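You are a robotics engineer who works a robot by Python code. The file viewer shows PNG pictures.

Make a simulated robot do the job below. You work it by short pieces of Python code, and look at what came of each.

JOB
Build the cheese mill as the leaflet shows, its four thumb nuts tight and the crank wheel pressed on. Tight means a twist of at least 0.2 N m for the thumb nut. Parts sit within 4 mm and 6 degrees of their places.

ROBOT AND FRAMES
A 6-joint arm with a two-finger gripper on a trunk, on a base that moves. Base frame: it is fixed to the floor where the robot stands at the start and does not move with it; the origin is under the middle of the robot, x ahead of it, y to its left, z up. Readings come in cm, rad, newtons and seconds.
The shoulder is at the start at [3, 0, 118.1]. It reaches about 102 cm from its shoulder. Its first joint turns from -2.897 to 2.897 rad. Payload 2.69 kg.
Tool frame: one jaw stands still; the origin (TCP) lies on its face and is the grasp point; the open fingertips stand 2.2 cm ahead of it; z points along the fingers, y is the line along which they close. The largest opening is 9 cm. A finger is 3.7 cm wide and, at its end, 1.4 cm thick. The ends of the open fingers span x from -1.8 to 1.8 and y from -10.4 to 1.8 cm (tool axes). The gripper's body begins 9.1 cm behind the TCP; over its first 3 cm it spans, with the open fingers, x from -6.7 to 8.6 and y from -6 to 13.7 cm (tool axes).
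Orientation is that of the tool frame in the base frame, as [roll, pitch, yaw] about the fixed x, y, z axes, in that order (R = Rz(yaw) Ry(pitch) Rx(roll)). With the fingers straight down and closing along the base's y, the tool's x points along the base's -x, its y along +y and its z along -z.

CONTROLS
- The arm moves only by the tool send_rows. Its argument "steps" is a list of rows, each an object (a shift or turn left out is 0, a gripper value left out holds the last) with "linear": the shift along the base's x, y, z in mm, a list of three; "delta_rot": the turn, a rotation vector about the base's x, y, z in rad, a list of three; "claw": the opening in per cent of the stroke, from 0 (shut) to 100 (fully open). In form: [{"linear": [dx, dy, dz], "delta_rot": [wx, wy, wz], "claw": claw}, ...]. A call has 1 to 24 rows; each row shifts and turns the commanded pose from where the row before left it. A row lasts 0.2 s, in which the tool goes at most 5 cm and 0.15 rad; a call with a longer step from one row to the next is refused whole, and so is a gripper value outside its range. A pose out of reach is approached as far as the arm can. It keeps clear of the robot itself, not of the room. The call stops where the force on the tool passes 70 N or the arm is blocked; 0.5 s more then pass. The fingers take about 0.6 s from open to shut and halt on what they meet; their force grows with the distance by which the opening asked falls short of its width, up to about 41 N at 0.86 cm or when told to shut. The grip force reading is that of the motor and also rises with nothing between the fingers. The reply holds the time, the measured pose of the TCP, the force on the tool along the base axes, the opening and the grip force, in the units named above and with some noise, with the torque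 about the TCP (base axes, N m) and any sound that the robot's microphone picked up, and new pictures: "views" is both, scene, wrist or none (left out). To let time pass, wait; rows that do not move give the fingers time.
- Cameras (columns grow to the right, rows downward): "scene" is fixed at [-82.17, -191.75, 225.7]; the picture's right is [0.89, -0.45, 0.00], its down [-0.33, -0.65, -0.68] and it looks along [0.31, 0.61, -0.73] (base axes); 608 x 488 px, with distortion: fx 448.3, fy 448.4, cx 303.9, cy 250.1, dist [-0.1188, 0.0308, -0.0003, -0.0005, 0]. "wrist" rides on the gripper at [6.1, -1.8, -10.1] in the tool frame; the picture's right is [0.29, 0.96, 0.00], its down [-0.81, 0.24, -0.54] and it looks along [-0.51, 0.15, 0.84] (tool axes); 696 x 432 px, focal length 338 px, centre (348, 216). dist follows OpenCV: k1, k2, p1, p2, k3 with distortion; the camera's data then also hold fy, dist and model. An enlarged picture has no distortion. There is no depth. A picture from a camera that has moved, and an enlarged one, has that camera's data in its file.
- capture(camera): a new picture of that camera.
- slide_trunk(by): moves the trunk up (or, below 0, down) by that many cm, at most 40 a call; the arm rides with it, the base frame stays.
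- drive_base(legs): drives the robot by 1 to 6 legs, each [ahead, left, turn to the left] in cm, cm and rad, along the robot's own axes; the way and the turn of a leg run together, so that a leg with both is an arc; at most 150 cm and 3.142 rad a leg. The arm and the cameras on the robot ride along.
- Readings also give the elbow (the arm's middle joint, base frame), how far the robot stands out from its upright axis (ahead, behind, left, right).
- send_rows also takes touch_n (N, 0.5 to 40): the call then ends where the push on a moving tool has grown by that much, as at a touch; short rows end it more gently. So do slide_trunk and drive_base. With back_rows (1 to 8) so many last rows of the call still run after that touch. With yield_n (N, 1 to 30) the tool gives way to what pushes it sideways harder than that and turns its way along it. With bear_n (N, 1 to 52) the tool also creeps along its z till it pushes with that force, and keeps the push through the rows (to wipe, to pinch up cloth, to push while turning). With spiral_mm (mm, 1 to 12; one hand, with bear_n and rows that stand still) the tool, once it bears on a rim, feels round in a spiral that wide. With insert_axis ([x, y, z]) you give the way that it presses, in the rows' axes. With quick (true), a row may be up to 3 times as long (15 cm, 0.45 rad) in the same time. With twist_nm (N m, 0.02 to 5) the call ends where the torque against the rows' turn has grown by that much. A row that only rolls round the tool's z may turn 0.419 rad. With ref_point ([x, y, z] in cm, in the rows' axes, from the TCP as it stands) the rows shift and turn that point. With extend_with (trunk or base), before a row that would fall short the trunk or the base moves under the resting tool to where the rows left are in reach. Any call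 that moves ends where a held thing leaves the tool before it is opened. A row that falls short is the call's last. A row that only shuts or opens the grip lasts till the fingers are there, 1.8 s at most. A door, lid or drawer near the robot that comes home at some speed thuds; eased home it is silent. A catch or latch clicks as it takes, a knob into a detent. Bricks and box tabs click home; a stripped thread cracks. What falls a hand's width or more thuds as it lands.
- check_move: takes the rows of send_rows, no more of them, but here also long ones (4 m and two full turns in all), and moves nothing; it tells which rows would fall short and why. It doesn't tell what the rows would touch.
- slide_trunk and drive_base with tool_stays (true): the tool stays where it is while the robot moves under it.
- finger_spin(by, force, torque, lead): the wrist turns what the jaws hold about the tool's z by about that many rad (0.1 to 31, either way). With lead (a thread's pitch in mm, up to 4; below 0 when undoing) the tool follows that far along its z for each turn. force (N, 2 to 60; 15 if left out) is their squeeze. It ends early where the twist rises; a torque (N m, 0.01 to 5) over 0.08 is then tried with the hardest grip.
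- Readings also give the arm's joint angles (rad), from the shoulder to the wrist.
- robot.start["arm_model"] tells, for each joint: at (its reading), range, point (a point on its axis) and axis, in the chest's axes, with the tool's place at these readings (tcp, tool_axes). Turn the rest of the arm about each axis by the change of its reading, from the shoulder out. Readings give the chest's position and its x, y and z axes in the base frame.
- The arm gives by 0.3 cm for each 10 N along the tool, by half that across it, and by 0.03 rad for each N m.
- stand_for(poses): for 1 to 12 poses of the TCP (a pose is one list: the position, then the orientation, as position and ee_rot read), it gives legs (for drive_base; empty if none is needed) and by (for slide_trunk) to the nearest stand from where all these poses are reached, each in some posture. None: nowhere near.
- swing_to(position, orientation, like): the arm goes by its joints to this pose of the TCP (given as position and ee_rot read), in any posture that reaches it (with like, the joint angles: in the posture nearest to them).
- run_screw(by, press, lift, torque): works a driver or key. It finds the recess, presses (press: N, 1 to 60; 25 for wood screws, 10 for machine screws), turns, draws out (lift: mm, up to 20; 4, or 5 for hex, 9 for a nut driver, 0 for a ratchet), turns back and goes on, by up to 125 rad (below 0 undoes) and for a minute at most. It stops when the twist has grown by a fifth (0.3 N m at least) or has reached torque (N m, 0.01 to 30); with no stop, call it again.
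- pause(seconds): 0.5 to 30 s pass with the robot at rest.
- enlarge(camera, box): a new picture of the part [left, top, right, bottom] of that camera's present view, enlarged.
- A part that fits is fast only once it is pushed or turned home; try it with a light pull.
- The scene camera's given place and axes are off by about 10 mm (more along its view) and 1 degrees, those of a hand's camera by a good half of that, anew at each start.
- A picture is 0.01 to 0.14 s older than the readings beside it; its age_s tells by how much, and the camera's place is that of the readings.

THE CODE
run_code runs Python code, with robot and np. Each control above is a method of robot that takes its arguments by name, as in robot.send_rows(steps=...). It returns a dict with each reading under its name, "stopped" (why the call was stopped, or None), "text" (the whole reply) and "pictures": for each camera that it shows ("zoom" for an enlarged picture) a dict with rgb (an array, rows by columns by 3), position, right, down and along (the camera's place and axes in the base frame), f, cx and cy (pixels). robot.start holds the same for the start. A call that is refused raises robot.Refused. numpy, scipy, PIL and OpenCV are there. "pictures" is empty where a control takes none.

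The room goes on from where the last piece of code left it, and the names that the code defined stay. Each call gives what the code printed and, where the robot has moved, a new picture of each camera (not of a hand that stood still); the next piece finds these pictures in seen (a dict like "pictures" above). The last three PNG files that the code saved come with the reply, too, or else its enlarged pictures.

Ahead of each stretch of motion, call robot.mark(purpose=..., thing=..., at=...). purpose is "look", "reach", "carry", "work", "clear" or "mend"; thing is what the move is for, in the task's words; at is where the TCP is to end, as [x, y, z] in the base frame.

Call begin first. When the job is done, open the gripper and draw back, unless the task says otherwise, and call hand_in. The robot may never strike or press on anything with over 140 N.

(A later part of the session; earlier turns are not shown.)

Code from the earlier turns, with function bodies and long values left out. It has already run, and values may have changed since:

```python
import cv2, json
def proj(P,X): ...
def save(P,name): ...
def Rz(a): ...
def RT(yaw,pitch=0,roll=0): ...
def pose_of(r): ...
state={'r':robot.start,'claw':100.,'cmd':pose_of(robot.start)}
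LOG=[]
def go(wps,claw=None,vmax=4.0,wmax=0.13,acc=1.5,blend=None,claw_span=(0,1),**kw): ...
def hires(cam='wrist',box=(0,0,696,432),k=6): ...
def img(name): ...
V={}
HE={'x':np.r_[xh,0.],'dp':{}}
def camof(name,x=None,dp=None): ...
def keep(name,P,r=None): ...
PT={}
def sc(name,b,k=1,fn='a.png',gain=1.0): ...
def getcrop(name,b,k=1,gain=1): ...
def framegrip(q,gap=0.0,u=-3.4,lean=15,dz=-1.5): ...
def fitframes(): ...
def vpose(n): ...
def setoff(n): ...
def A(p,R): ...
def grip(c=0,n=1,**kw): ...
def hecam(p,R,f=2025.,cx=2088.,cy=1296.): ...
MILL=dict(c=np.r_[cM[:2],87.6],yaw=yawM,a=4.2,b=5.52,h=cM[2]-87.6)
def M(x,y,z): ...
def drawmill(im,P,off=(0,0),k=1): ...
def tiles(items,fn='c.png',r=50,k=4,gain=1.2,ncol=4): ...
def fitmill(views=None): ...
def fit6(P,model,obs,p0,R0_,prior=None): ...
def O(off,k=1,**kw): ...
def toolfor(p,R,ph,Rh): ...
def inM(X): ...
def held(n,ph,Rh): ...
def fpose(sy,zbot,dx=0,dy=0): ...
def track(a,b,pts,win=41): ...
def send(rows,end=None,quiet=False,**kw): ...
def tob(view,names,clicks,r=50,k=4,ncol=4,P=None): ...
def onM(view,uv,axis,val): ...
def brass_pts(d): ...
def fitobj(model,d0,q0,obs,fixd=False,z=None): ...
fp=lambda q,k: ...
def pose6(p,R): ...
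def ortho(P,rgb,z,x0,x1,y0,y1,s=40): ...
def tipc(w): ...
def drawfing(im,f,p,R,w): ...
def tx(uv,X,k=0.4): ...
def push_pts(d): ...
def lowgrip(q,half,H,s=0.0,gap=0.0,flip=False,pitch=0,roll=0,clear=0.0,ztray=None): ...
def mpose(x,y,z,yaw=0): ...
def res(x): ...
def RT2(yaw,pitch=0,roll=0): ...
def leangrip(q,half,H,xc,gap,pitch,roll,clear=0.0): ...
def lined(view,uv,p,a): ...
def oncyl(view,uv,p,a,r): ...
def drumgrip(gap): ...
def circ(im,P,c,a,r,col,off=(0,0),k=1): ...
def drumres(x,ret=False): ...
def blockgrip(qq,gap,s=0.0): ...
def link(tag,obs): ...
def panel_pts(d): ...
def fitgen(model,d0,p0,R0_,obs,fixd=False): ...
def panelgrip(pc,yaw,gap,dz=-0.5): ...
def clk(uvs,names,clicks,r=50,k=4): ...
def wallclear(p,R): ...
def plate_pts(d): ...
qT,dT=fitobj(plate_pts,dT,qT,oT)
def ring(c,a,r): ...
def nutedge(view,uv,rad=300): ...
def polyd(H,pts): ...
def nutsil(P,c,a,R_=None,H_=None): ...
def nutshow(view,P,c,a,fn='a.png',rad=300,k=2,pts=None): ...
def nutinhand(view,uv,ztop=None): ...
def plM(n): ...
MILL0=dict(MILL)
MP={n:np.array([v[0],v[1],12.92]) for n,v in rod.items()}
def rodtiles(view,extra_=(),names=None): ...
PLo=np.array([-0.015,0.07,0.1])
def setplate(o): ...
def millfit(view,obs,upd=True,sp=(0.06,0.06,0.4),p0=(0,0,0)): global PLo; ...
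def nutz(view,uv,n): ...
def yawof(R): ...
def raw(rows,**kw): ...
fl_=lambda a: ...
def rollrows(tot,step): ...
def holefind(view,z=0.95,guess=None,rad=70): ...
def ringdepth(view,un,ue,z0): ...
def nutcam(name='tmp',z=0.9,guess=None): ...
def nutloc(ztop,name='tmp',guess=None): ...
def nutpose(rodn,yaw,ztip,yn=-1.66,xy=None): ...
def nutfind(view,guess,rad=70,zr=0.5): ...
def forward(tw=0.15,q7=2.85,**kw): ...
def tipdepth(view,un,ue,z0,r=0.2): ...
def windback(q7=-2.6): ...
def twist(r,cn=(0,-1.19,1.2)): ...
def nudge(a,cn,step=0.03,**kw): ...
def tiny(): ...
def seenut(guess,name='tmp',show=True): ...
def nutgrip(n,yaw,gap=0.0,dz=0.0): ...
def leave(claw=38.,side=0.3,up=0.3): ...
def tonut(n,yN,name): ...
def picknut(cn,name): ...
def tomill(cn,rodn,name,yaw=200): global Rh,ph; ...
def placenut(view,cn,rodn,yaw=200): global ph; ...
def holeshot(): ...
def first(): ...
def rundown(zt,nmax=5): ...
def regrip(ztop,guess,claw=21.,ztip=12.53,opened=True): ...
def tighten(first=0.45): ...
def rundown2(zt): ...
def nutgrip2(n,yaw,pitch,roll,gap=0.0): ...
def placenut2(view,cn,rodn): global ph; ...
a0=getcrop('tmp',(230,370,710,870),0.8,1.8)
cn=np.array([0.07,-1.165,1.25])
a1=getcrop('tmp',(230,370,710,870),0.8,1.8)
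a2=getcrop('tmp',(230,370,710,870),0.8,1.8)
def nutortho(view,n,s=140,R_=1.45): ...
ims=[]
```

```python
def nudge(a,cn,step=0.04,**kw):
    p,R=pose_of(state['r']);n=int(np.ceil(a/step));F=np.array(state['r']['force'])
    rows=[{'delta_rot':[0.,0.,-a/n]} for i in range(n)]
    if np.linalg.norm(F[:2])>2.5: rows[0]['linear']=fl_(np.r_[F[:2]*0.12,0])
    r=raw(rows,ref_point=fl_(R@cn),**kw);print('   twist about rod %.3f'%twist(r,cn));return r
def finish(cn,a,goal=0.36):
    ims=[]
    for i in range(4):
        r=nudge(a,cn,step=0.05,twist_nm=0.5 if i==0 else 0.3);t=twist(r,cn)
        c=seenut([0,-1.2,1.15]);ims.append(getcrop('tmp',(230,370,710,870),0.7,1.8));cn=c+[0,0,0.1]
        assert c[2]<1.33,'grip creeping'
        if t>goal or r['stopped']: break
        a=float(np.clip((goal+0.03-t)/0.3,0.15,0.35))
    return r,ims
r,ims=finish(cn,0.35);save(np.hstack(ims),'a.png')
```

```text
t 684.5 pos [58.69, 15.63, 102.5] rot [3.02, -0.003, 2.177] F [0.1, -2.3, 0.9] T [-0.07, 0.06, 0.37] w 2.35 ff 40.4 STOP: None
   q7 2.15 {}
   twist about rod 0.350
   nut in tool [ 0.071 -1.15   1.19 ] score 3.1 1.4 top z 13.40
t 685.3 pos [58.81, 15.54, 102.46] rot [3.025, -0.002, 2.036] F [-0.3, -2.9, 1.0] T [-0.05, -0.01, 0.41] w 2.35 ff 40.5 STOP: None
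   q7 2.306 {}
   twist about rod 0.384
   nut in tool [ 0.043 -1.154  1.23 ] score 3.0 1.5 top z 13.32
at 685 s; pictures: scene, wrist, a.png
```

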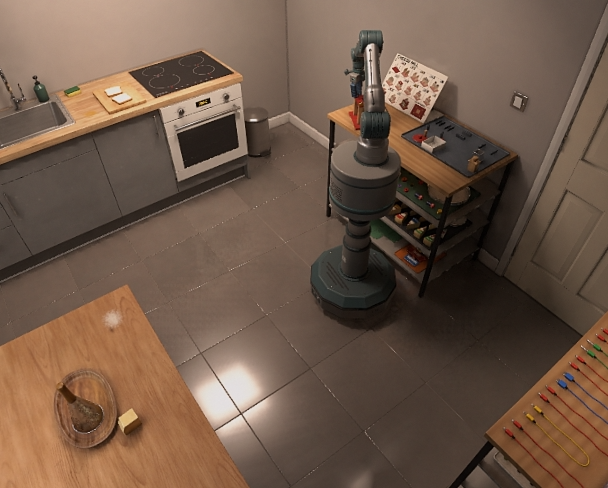

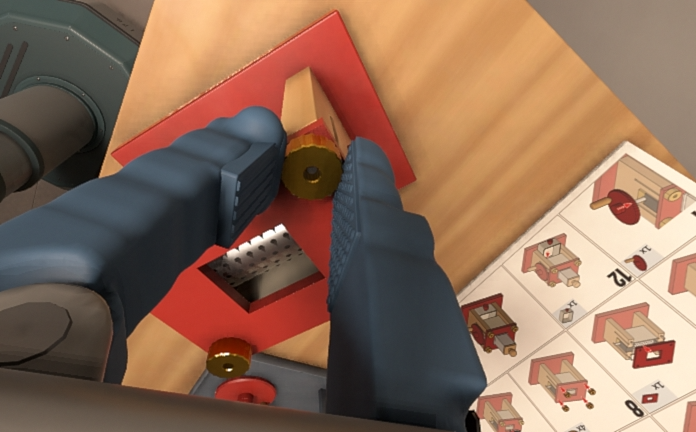

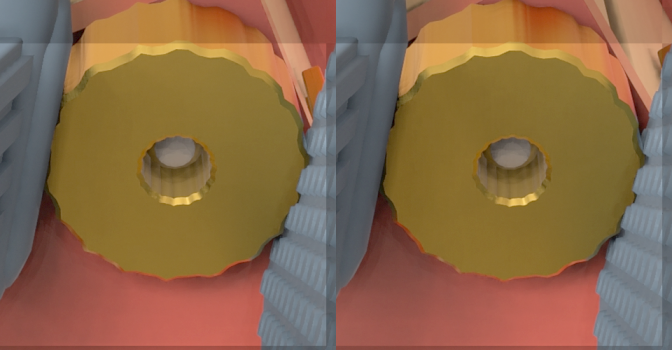

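```python
def second(rodn,yaw):
    robot.mark(purpose='clear',thing='thumb nut',at=fl_(pose_of(state['r'])[0]+[0,0,2]))
    leave();c,C=state['cmd']
    pt,Rt=nutpose(rodn,yaw,14.1,yn=-1.6)
    robot.mark(purpose='reach',thing='thumb nut',at=fl_(pt-[0,0,1.5]))
    r=go([(c+[0,0,1.9],C),(pt+[0,0,0.7],Rt),(pt,Rt)],blend=1.0,vmax=3,acc=1.0)
    cn=seenut([0,-1.7,2.8],show=False)
    regrip(13.39,cn,claw=0.,ztip=12.5);cn=seenut([0,-1.2,1.15]);a0=getcrop('tmp',(230,370,710,870),0.7,1.8)
    robot.mark(purpose='work',thing='thumb nut',at=fl_(pose_of(state['r'])[0]))
    r,ims=finish(cn+[0,0,0.1],0.28,0.35);save(np.hstack([a0]+ims),'a.png');return r
r=second('tBL',-15)
```

```text
t 686.5 pos [59.02, 15.81, 102.63] rot [3.02, -0.005, 2.017] F [1.2, 0.5, -0.2] T [-0.03, -0.02, 0.02] w 3.36 ff 0.1 STOP: None
t 689.2 pos [65.88, 13.66, 104.14] rot [3.022, 0.002, 2.878] F [0.2, -0.4, -0.3] T [-0.02, -0.01, 0.0] w 3.36 ff 0.0 STOP: None
   nut in tool [-0.035 -1.729  2.86 ] score 3.3 1.5 top z 13.30
t 690.9 pos [66.12, 13.25, 102.27] rot [3.019, 0.002, 2.886] F [-0.7, -3.3, -0.1] T [0.08, -0.04, 0.03] w 2.39 ff 40.4 STOP: None
   q7 1.21 {}
   nut in tool [ 0.094 -1.157  1.05 ] score 2.9 1.4 top z 13.34
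t 693.6 pos [66.41, 13.16, 102.46] rot [3.023, 0.008, 2.615] F [1.1, -3.2, -0.5] T [-0.07, -0.04, 0.37] w 2.39 ff 40.8 STOP: None
   q7 1.524 {}
   twist about rod 0.342
   nut in tool [ 0.097 -1.155  1.09 ] score 3.0 1.4 top z 13.41
t 694.8 pos [66.52, 13.16, 102.43] rot [3.02, 0.002, 2.458] F [-0.8, -1.8, -0.2] T [-0.08, 0.02, 0.24] w 2.39 ff 40.7 STOP: None
   q7 1.698 {}
   twist about rod 0.233
   nut in tool [ 0.067 -1.165  1.13 ] score 3.1 1.5 top z 13.34
t 696.5 pos [66.6, 12.91, 102.44] rot [3.02, -0.001, 2.111] F [-0.9, 1.0, 1.8] T [0.03, 0.02, 0.2] w 2.36 ff 41.4 STOP: None
   q7 2.084 {}
   twist about rod 0.213
   nut in tool [-0.037 -1.141  1.21 ] score 3.0 1.6 top z 13.32
t 699.1 pos [66.77, 12.59, 102.45] rot [3.018, 0.005, 1.76] F [-0.6, 0.3, 3.8] T [0.02, -0.02, 0.21] w 2.41 ff 41.0 STOP: None
   q7 2.47 {}
   twist about rod 0.214
   nut in tool [-0.002 -1.166  1.25 ] score 3.1 1.6 top z 13.32
at 699 s; pictures: scene, wrist, a.png
```

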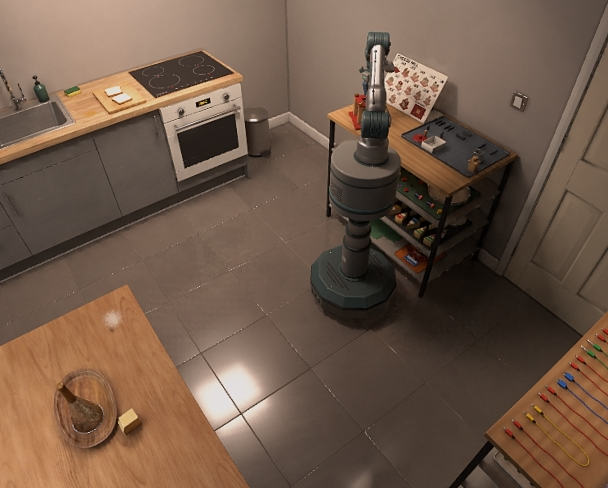

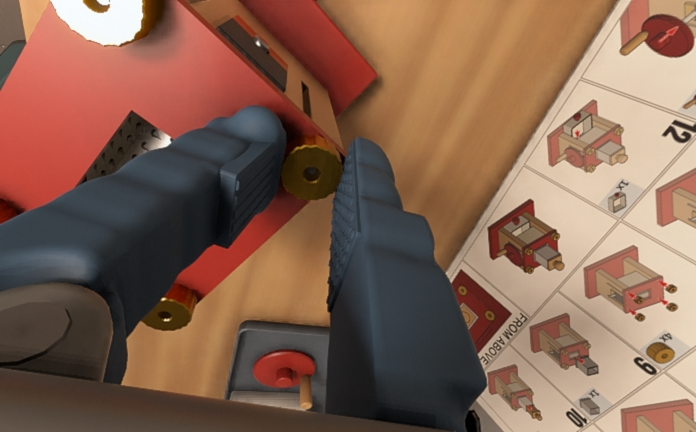

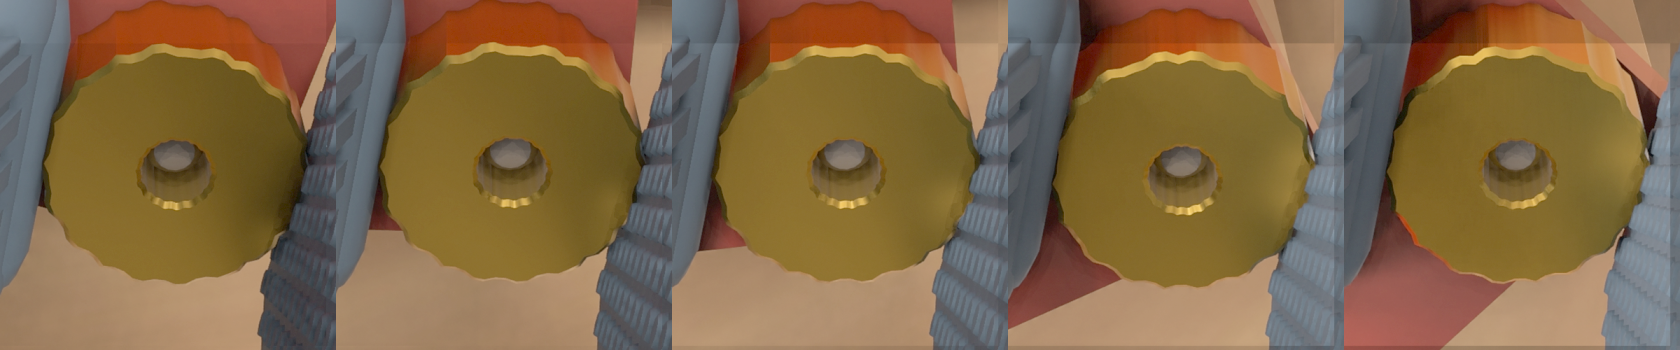

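```python
print([k for L_ in LOG[-6:] for k in L_ if k not in LOG[0]], LOG[-3]['text'][-200:])
def finish(cn,a,goal=0.31):
    ims=[];best=0
    for i in range(3):
        r=nudge(a,cn,step=0.05,twist_nm=0.5 if i==0 else 0.3);t=twist(r,cn)
        c=seenut([0,-1.2,1.15]);ims.append(getcrop('tmp',(230,370,710,870),0.7,1.8));cn=c+[0,0,0.1]
        if t>0.31 or t<best-0.05 or r['stopped'] or c[2]>1.33: break
        best=max(best,t);a=0.16
    return r,ims
r=second('tFR',-15)
```

```text
[] t x, y, heading: [26.57, -42.99, 0.003]
stands out: [53.6, 27.0, 66.7, 27.0]
chest position: [26.9, -42.81, 118.15]
chest axes: [[1.0, 0.0035, -0.0021], [-0.0035, 1.0, -0.0027], [0.0021, 0.0027, 1.0]]
t 700.4 pos [67.17, 12.69, 102.62] rot [3.02, 0.002, 1.749] F [0.0, 0.0, 0.4] T [0.0, -0.06, 0.02] w 3.39 ff 0.1 STOP: None
t 703.5 pos [54.47, 6.07, 104.12] rot [3.024, 0.002, 2.884] F [0.5, 0.5, 0.3] T [0.01, 0.02, -0.01] w 3.39 ff 0.0 STOP: None
   nut in tool [-0.029 -1.683  2.84 ] score 3.2 1.4 top z 13.40
t 705.2 pos [54.28, 5.67, 102.39] rot [3.019, 0.001, 2.882] F [-1.4, -1.8, -0.5] T [0.12, -0.04, -0.05] w 2.38 ff 40.8 STOP: None
   q7 1.318 {}
   nut in tool [-0.044 -1.163  1.15 ] score 2.9 1.5 top z 13.40
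t 707.5 pos [54.62, 5.68, 102.43] rot [3.025, 0.001, 2.615] F [-0.5, -4.7, 1.3] T [-0.01, -0.02, 0.35] w 2.38 ff 41.1 STOP: None
   q7 1.641 {}
   twist about rod 0.332
   nut in tool [-0.006 -1.159  1.17 ] score 3.1 1.4 top z 13.36
at 708 s; pictures: scene, wrist, a.png
```

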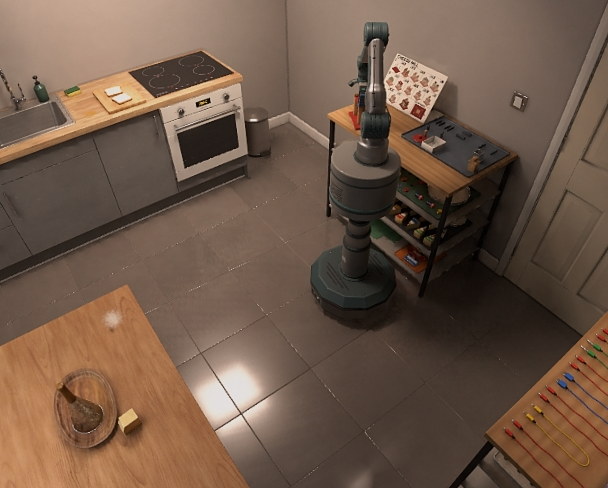

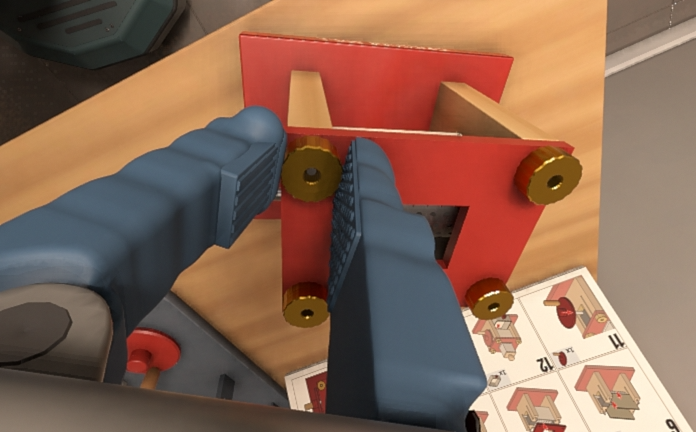

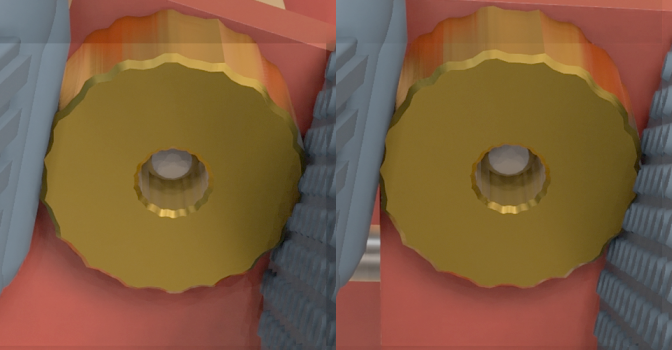

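```python
robot.mark(purpose='clear',thing='thumb nut',at=fl_(pose_of(state['r'])[0]+[0,0,2]))
leave();c,C=state['cmd']
def bandpose(gap,ztip):
    R=RT(MILL['yaw']+PLo[2],0,2.0);e=M(*((MP['w3']+MP['w4'])/2));p=e+R[:,1]*gap-R[:,2]*1.0;p[2]=M(0,0,ztip)[2]+2.2;return p,R
pt,Rt=bandpose(0.25,14.0)
robot.mark(purpose='mend',thing='cheese mill',at=fl_(bandpose(0,11)[0]))
r=go([(c+[0,0,1.9],C),(pt+[0,0,0.7],Rt),(pt,Rt)],blend=1.0,vmax=2.5,acc=1.0,claw=55,claw_span=(0.4,1))
keep('md1',hires('wrist'));uvs,nm=rodtiles('md1',names=['nFR','nFL','w2','w4','w1','w3','c4'])
```

```text
t 709.4 pos [54.88, 5.95, 102.7] rot [3.018, 0.001, 2.603] F [0.3, 0.2, -0.9] T [-0.02, -0.01, 0.02] w 3.38 ff 0.1 STOP: None
t 710.9 pos [59.23, 6.39, 103.89] rot [3.111, -0.006, 2.79] F [-0.3, 0.0, 1.0] T [-0.02, 0.02, -0.01] w 5.0 ff 0.1 STOP: None
['nFR', 'nFL', 'w2', 'w4', 'w1', 'w3']
at 711 s; pictures: scene, wrist, c.png
```

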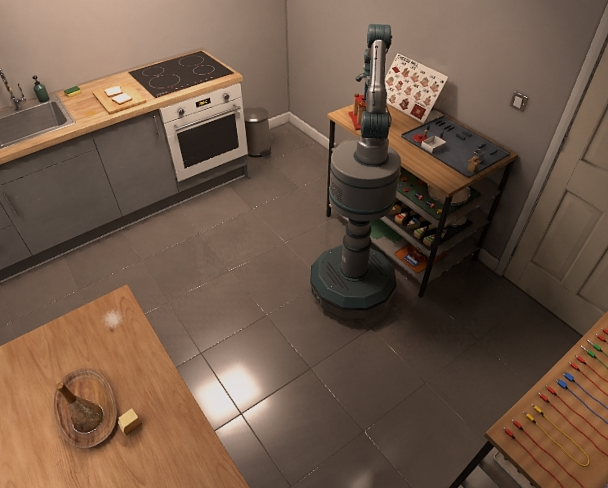

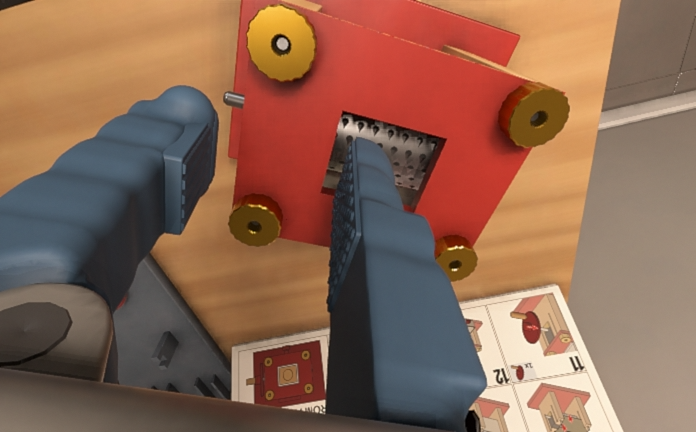

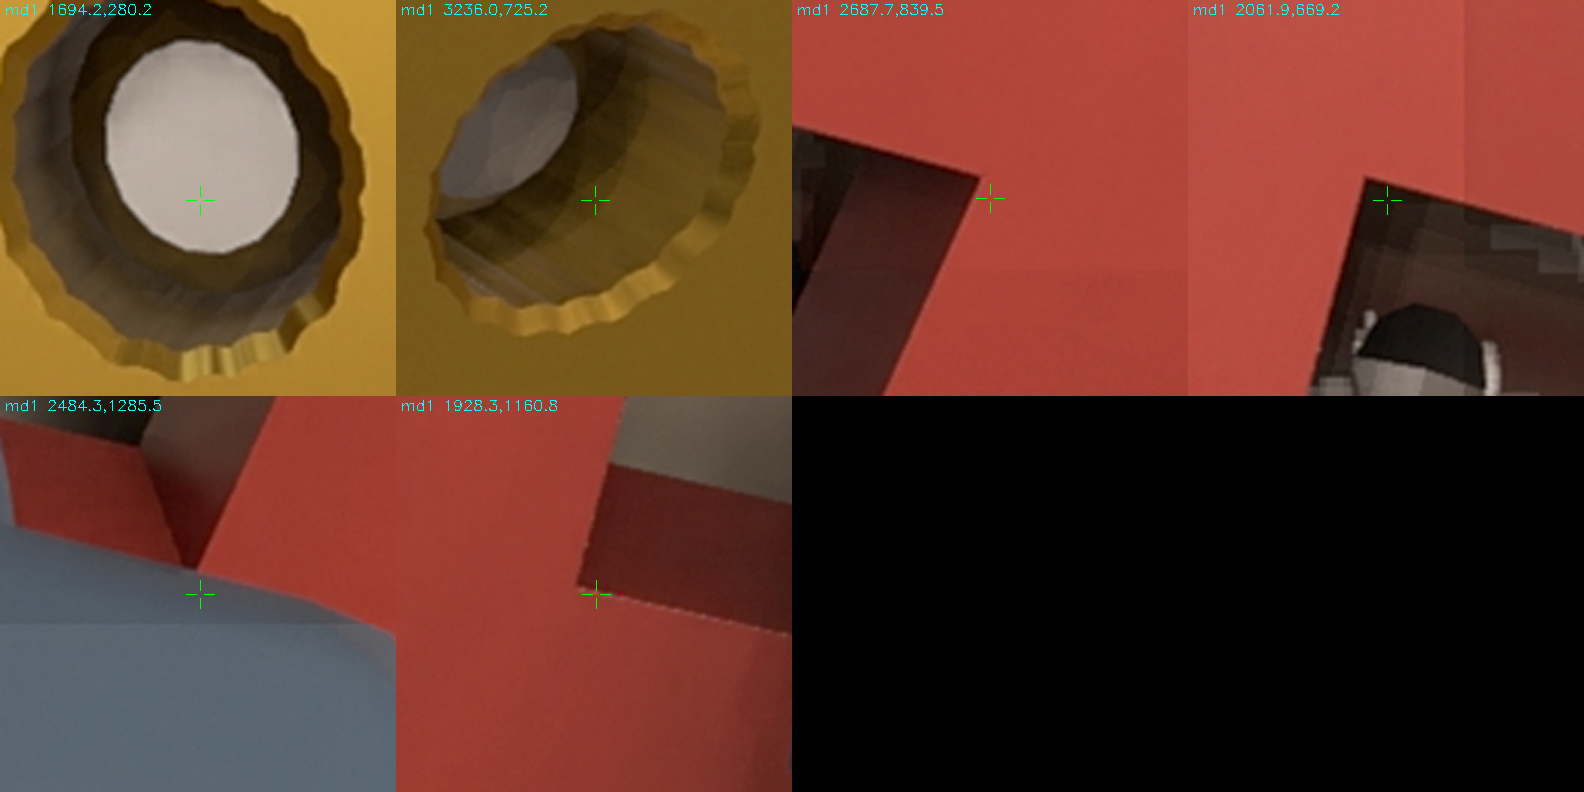

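```python
o=clk(uvs,nm,[(203,147),(595,172),(981,177),(1365,178),None,(576,586)],r=66,k=3);o['tFR']=o.pop('nFR')
millfit('md1',o,p0=PLo,sp=(0.015,0.015,0.1));setoff('md1')
g1=bandpose(0.25,11.3);g=bandpose(0.02,11.1)
r=go([A(*g1)],vmax=0.5,acc=0.3,touch_n=3.5);assert not r['stopped']
r=go([A(*g)],vmax=0.3,acc=0.3);r=grip(0);assert 4.0<r['grip_width']<4.35
c,C=state['cmd'];cm,ym=MILL['c'].copy(),MILL['yaw']
def dragpose(f):
    Q=Rz((MILL0['yaw']-ym)*f);return cm+(MILL0['c']-cm)*f+Q@(c-cm),Q@C
r=go([dragpose(0.2),dragpose(0.4)],vmax=0.25,acc=0.1,wmax=0.022,blend=0.1,touch_n=35)
```

```text
millfit 0.7 [-0.065 -0.029  0.109 -0.036  0.     0.     0.041 -0.032 -0.466]
mill moved [-2.791 -0.968  0.   ] -14.99487855685229
cmd-actual [ 0.011 -0.075  0.102] [ 0.003 -0.007  0.004]
t 712.7 pos [59.1, 6.26, 101.23] rot [3.106, 0.002, 2.797] F [-0.1, 0.4, 0.1] T [0.0, -0.02, 0.02] w 5.0 ff 0.1 STOP: None
t 713.4 pos [59.02, 6.12, 101.11] rot [3.106, 0.004, 2.797] F [0.6, 0.0, -0.4] T [0.0, -0.02, 0.0] w 5.0 ff 0.0 STOP: None
t 714.5 pos [59.05, 5.96, 101.04] rot [3.101, 0.004, 2.8] F [-0.1, -3.8, 0.4] T [0.05, 0.07, 0.04] w 4.15 ff 40.8 STOP: None
t 716.5 pos [59.8, 5.95, 101.05] rot [3.117, -0.002, 2.87] F [-14.4, -12.0, -0.8] T [-0.1, 0.23, -0.99] w 4.19 ff 41.3 STOP: None
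at 717 s; pictures: scene, wrist
```

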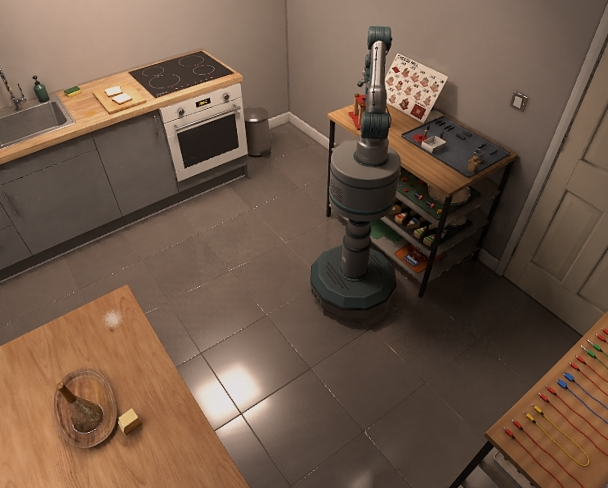

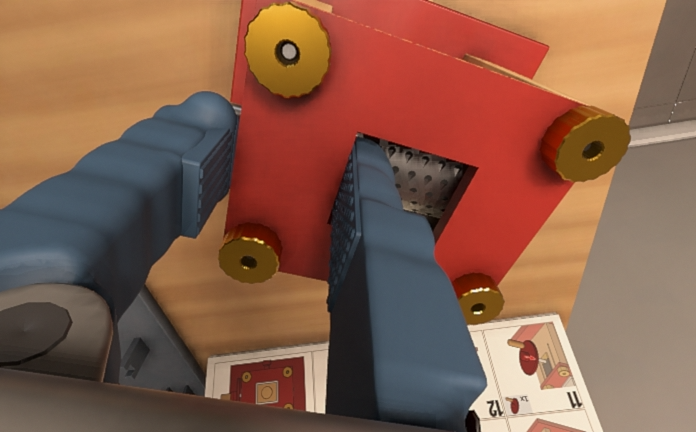

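```python
keep('md2',hires('wrist'));P=camof('md2')
p,R=V['md2']['pose'];c_,C_=LOG[-2]['position'],None
p0_,R0_=pose_of(LOG[-2]);Q=Rz(yawof(R)-yawof(R0_));MILL['c']=np.r_[(p+Q@(cm-p0_))[:2],cm[2]];MILL['yaw']=ym+yawof(R)-yawof(R0_)
uvs,nm=rodtiles('md2',names=['tFR','nFL','nBR','nBL','w2','w4'])
```

```text
['tFR', 'nFL', 'nBR', 'nBL', 'w2', 'w4']
at 717 s; pictures: c.png
```

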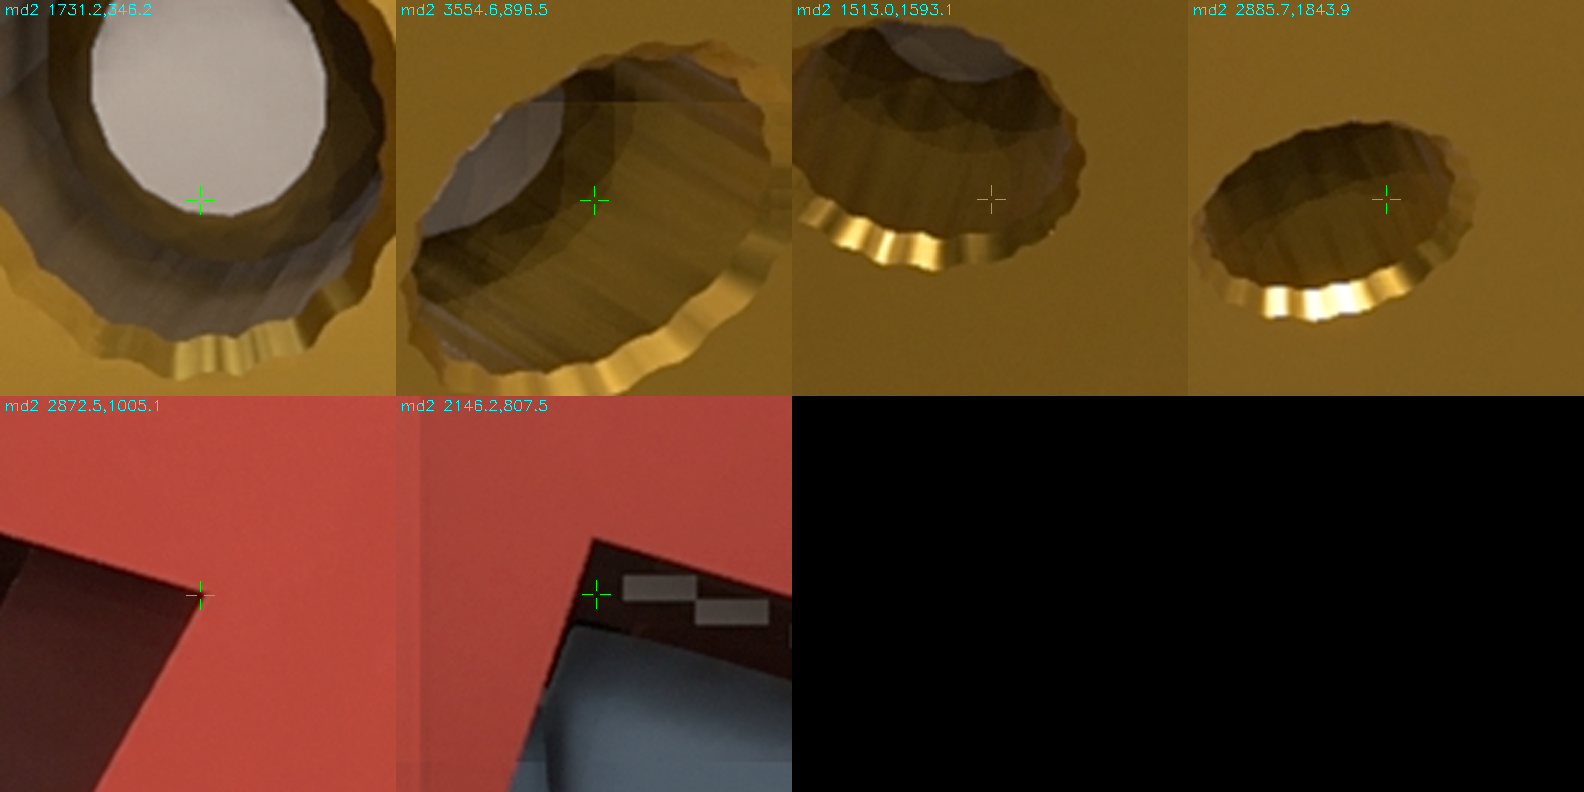

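```python
o=clk(uvs,nm,[(209,88),(603,222),(925,143),(1333,220),(207,594),(592,539)],r=66,k=3)
def mill6(view,o):
    HE['dp'][view]=np.zeros(6);p_,R_=fit6(camof(view),{k:MP[k]-[0,0,12.2] for k in o},o,M(0,0,12.2),Rz(MILL['yaw']))
    yw=np.degrees(np.arctan2(R_[1,0],R_[0,0]));c=p_-R_@[0,0,12.2];print('base',c,'yaw',yw,'tilt',np.degrees(R_[:2,2]),'to go',MILL0['c']-c,MILL0['yaw']-yw);return c,yw
cb,yb=mill6('md2',o);tiny()
```

```text
fit 0.6859426005114718 2.9083118890298465
base [60.418  8.521 87.763] yaw -16.3827385042702 tilt [-0.129 -0.149] to go [ 2.29   1.013 -0.065] 12.088441243173532
at 717 s; pictures: a.png
```

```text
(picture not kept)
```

```python
c,C=state['cmd'];cm,ym=np.r_[cb[:2],MILL0['c'][2]],yb
r=go([dragpose(0.25),dragpose(0.5),dragpose(0.75),dragpose(1.0)],vmax=0.3,acc=0.1,wmax=0.022,blend=0.1,touch_n=25)
MILL['c']=MILL0['c'].copy();MILL['yaw']=MILL0['yaw']
keep('md3',hires('wrist'));uvs,nm=rodtiles('md3',names=['tFR','nFL','nBR','nBL','w2','w4'])
```

```text
t 719.4 pos [62.82, 6.61, 100.85] rot [3.122, -0.005, 3.091] F [-4.3, -18.7, -0.3] T [-0.1, -0.08, -0.65] w 4.18 ff 40.9 STOP: None
['tFR', 'nFL', 'nBR', 'nBL', 'w2', 'w4']
at 719 s; pictures: scene, wrist, c.png
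```

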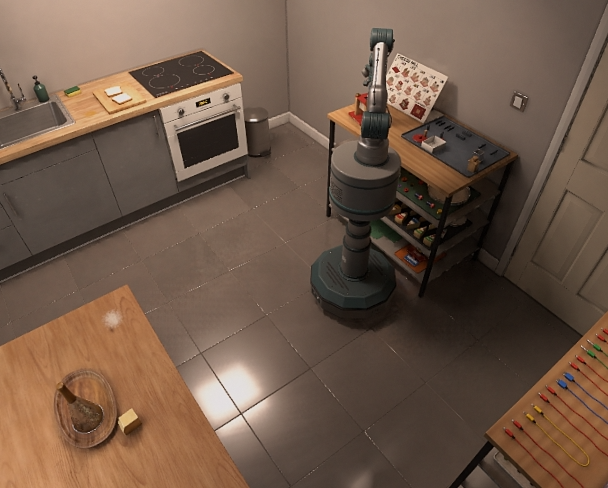

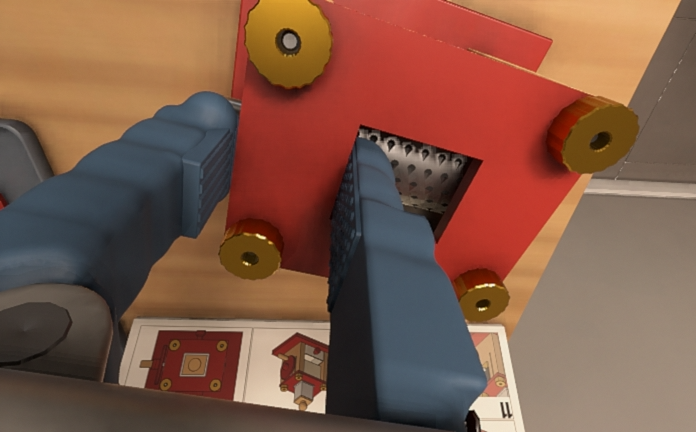

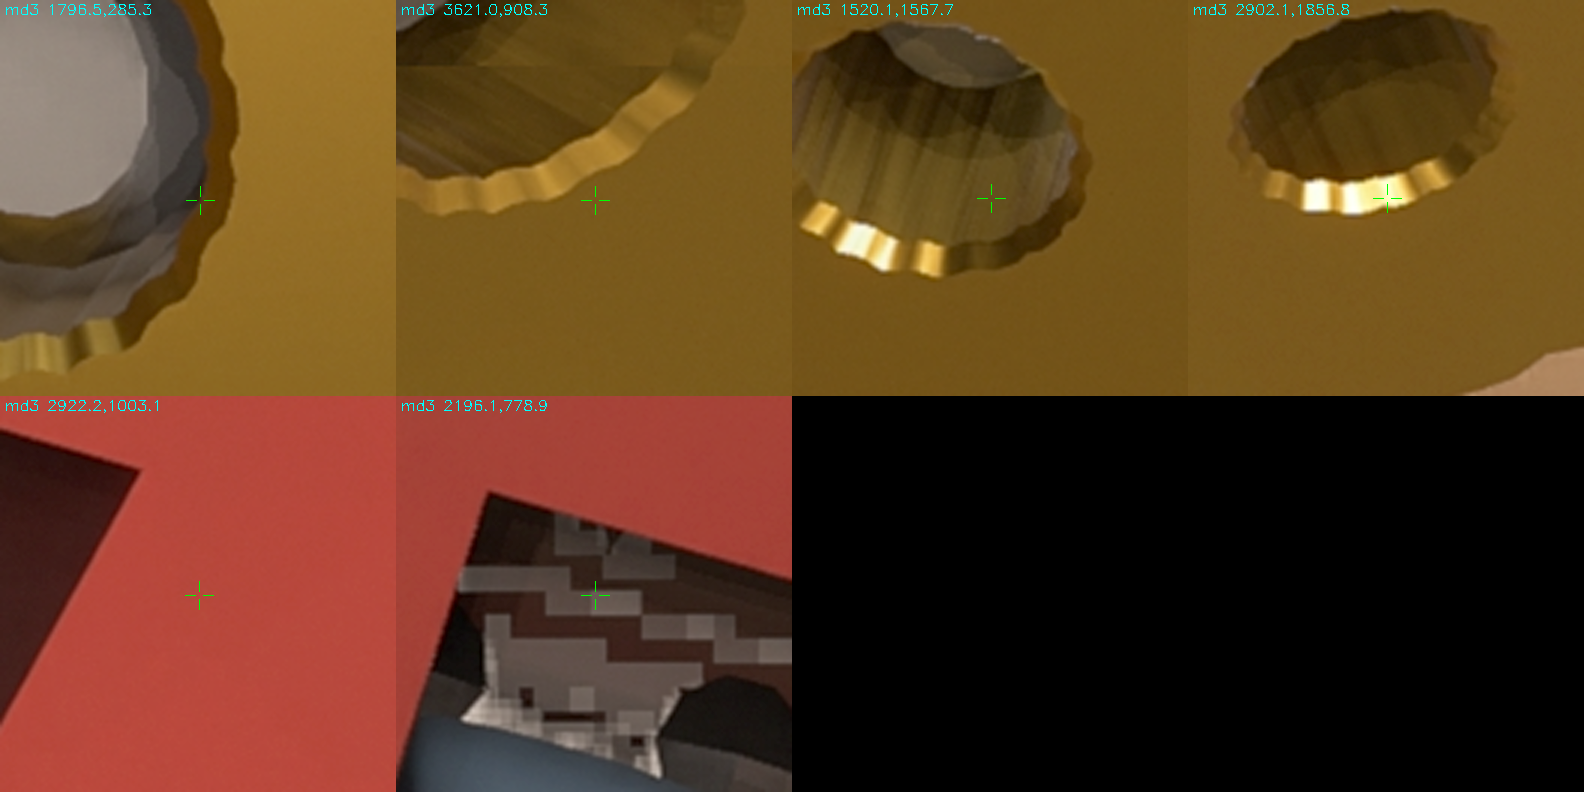

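```python
o=clk(uvs,nm,[(30,88),None,(932,148),(1372,111),(141,469),(488,491)],r=66,k=3)
cb,yb=mill6('md3',o);tiny()
```

```text
fit 0.7033634991086046 1.677849800932563
base [62.458  9.315 87.678] yaw -3.318795746563939 tilt [ 0.253 -0.023] to go [0.25 0.22 0.02] -0.9755015145327293
at 719 s; pictures: a.png
```

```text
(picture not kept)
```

```python
c,C=state['cmd'];cm,ym=np.r_[cb[:2],MILL0['c'][2]],yb
q=dragpose(1.0);r=go([(q[0]+[0.06,-0.03,0],q[1])],vmax=0.2,acc=0.1,wmax=0.022)
F=np.array(r['force']);T=np.array(r['ft_torque'])
send([{'linear':fl_(np.r_[F[:2]*0.17,0]),'delta_rot':[0.,0.,float(T[2]*0.03)]}])
hq=np.mean([PT[n] for n in ('hoFL','hoBL','hoBR','hoFR')],0);d=PT['hoBL']+PT['hoBR']-PT['hoFL']-PT['hoFR'];yH=np.degrees(np.arctan2(d[1],d[0]));print(hq,yH)
robot.mark(purpose='clear',thing='cheese mill',at=fl_(pose_of(state['r'])[0]+[0,0,4]))
r=leave(claw=55.,side=0.22,up=0.2);c,C=state['cmd']
Rg=RT(yH);hv=hq+Rg[:,1]*(2.08+0.3)+[0,0,3.3]
wps=[(c+[0,0,4.6],C),(np.r_[hv[:2]+[-4,8],103],Rg),(hv+[0,0,2.5],Rg),(hv,Rg)]
robot.mark(purpose='reach',thing='hopper',at=fl_(hv-[0,0,5.6]))
r=go(wps,blend=2.5)
keep('ho1',hires('wrist'));sc('ho1',(0,0,4176,2592),0.38,'a.png',1.3)
```

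```text
t 720.4 pos [63.07, 6.68, 100.86] rot [3.123, -0.011, 3.088] F [-10.5, -23.1, 0.4] T [-0.14, 0.02, -0.29] w 4.18 ff 41.0 STOP: None
t 721.0 pos [63.03, 6.7, 100.92] rot [3.122, -0.006, 3.087] F [-5.1, -15.5, -0.4] T [-0.42, 0.12, 0.03] w 4.18 ff 40.7 STOP: None
[ 92.51  -54.811  92.177] 13.816570781033448
t 723.1 pos [63.26, 7.48, 101.51] rot [3.099, 0.002, 3.088] F [-0.2, 0.2, 3.1] T [-0.13, -0.02, -0.01] w 4.91 ff 0.0 STOP: None
t 728.8 pos [92.06, -52.49, 95.3] rot [-3.137, 0.002, -2.896] F [-0.2, -0.2, -1.2] T [0.01, -0.01, -0.03] w 4.95 ff 0.1 STOP: None
at 729 s; pictures: scene, wrist, a.png
```

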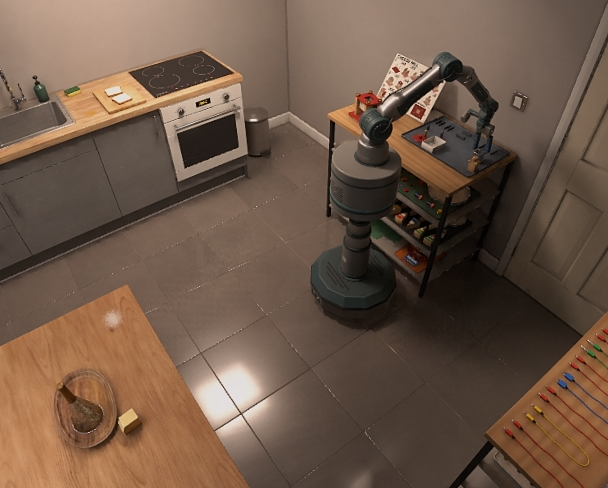

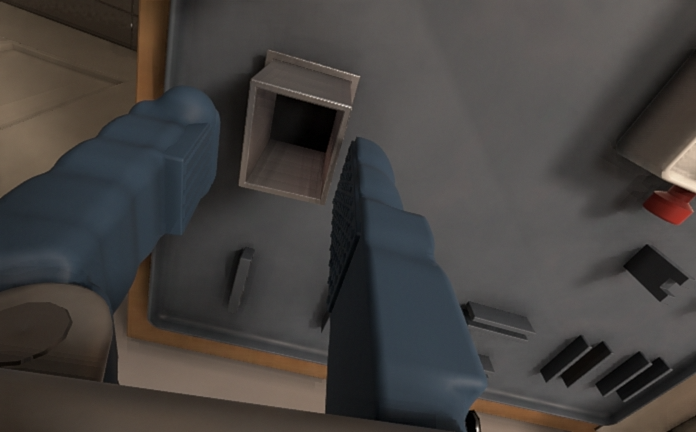

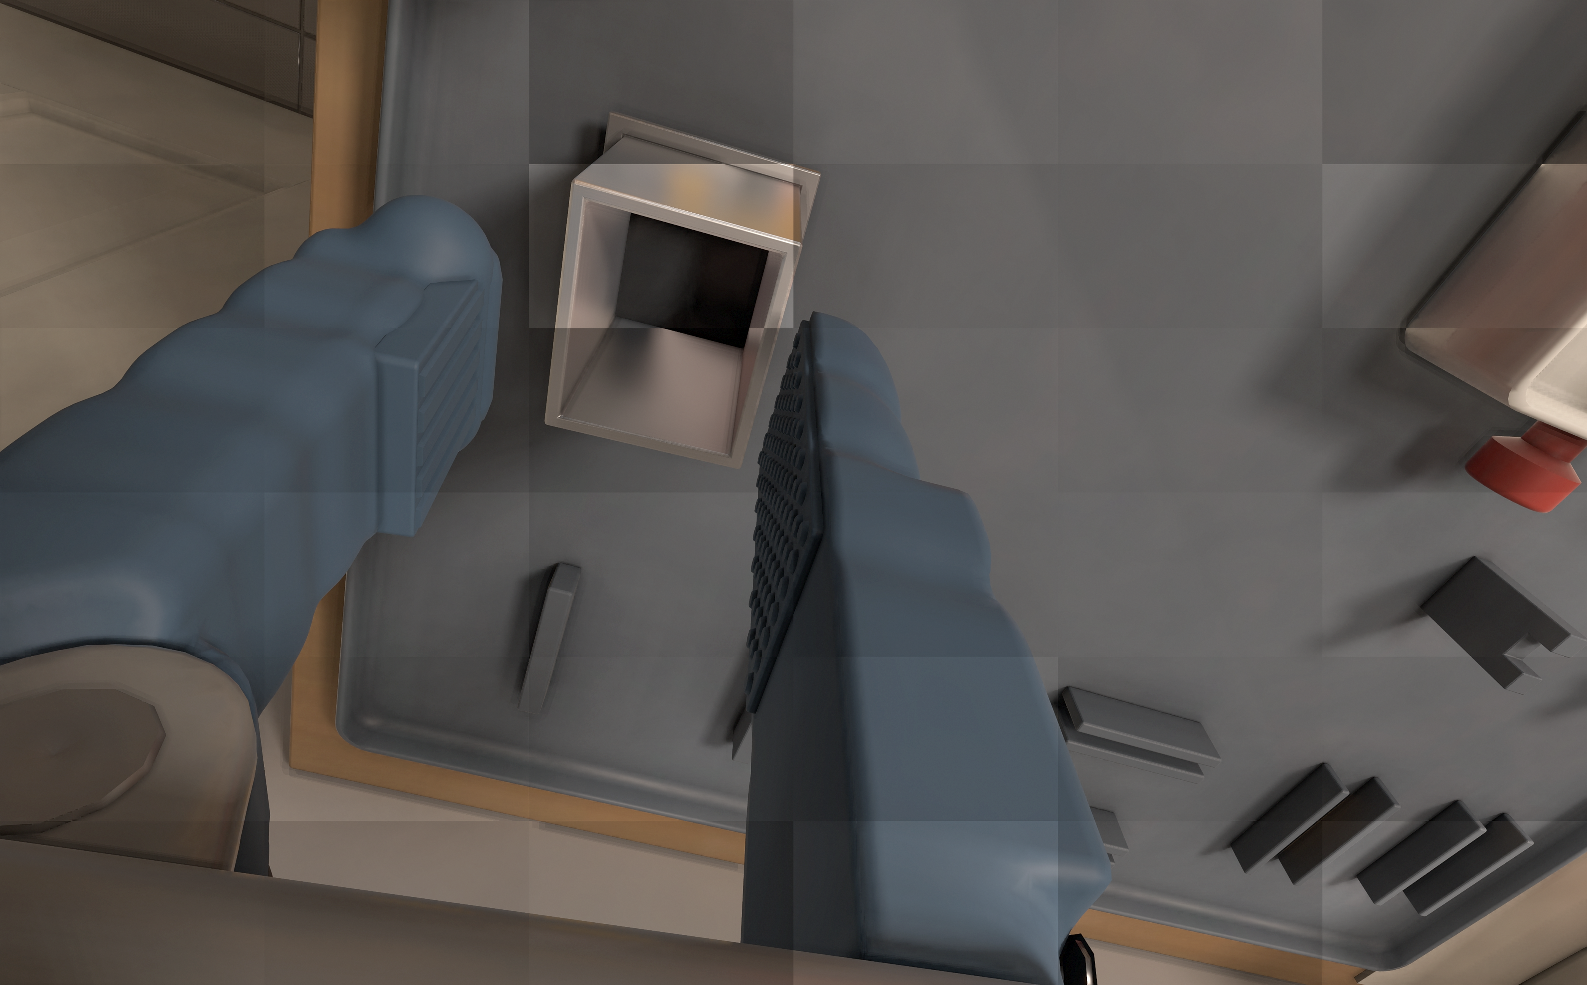

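```python
import inspect
I=img('ho1');print(I.shape)
sc('ho1',[0,0,I.shape[1],I.shape[0]],0.38,'a.png',1.2)
```

```text
(2592, 4176, 3)
at 729 s; pictures: a.png
```

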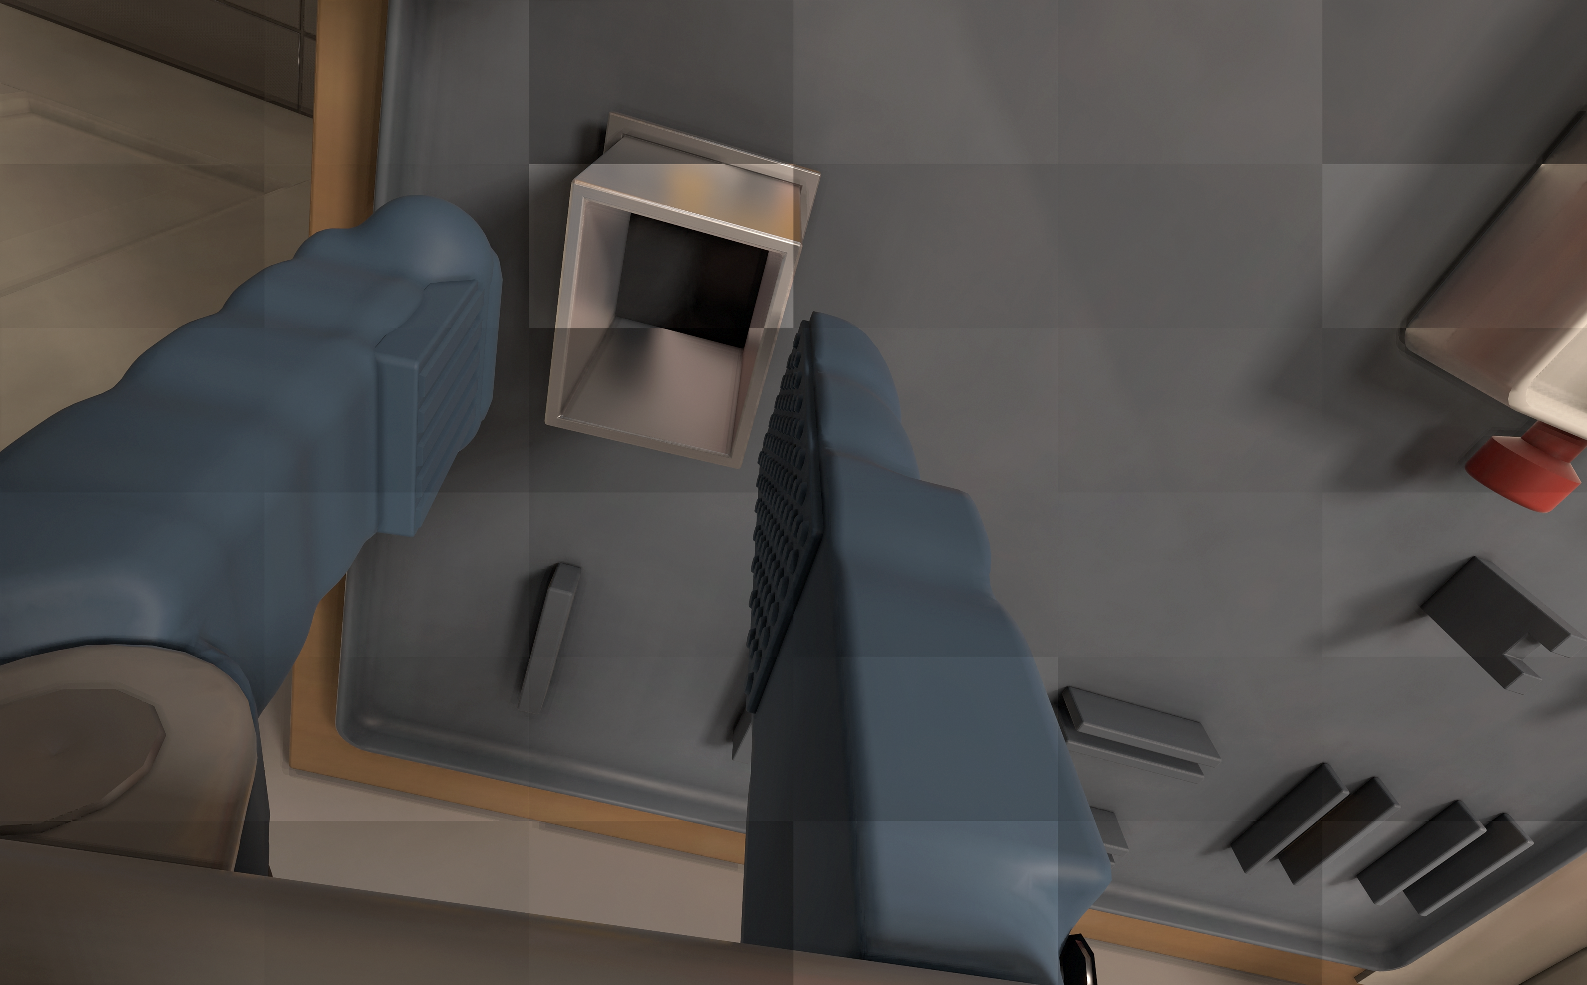

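```python
pts={'FR':(573,180),'FL':(802,243),'BR':(545,424),'BL':(740,469),'fFR':(610,112),'fFL':(821,174),'iFR':(582,198),'iBR':(557,416)}
nm=list(pts);uv=[np.array(pts[k])/0.38 for k in nm]
tiles([('ho1',u) for u in uv],r=50,k=4,gain=1.4)
print(hq,yH)
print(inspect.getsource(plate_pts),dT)
```

```text
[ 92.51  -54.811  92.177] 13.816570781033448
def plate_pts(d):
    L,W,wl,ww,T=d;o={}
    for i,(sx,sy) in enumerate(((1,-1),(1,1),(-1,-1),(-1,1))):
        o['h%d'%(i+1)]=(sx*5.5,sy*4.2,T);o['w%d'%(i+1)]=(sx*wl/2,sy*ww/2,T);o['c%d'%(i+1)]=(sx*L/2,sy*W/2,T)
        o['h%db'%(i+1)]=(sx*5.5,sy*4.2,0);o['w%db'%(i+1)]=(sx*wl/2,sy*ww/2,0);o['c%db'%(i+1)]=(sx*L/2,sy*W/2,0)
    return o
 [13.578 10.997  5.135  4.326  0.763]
at 729 s; pictures: c.png
```

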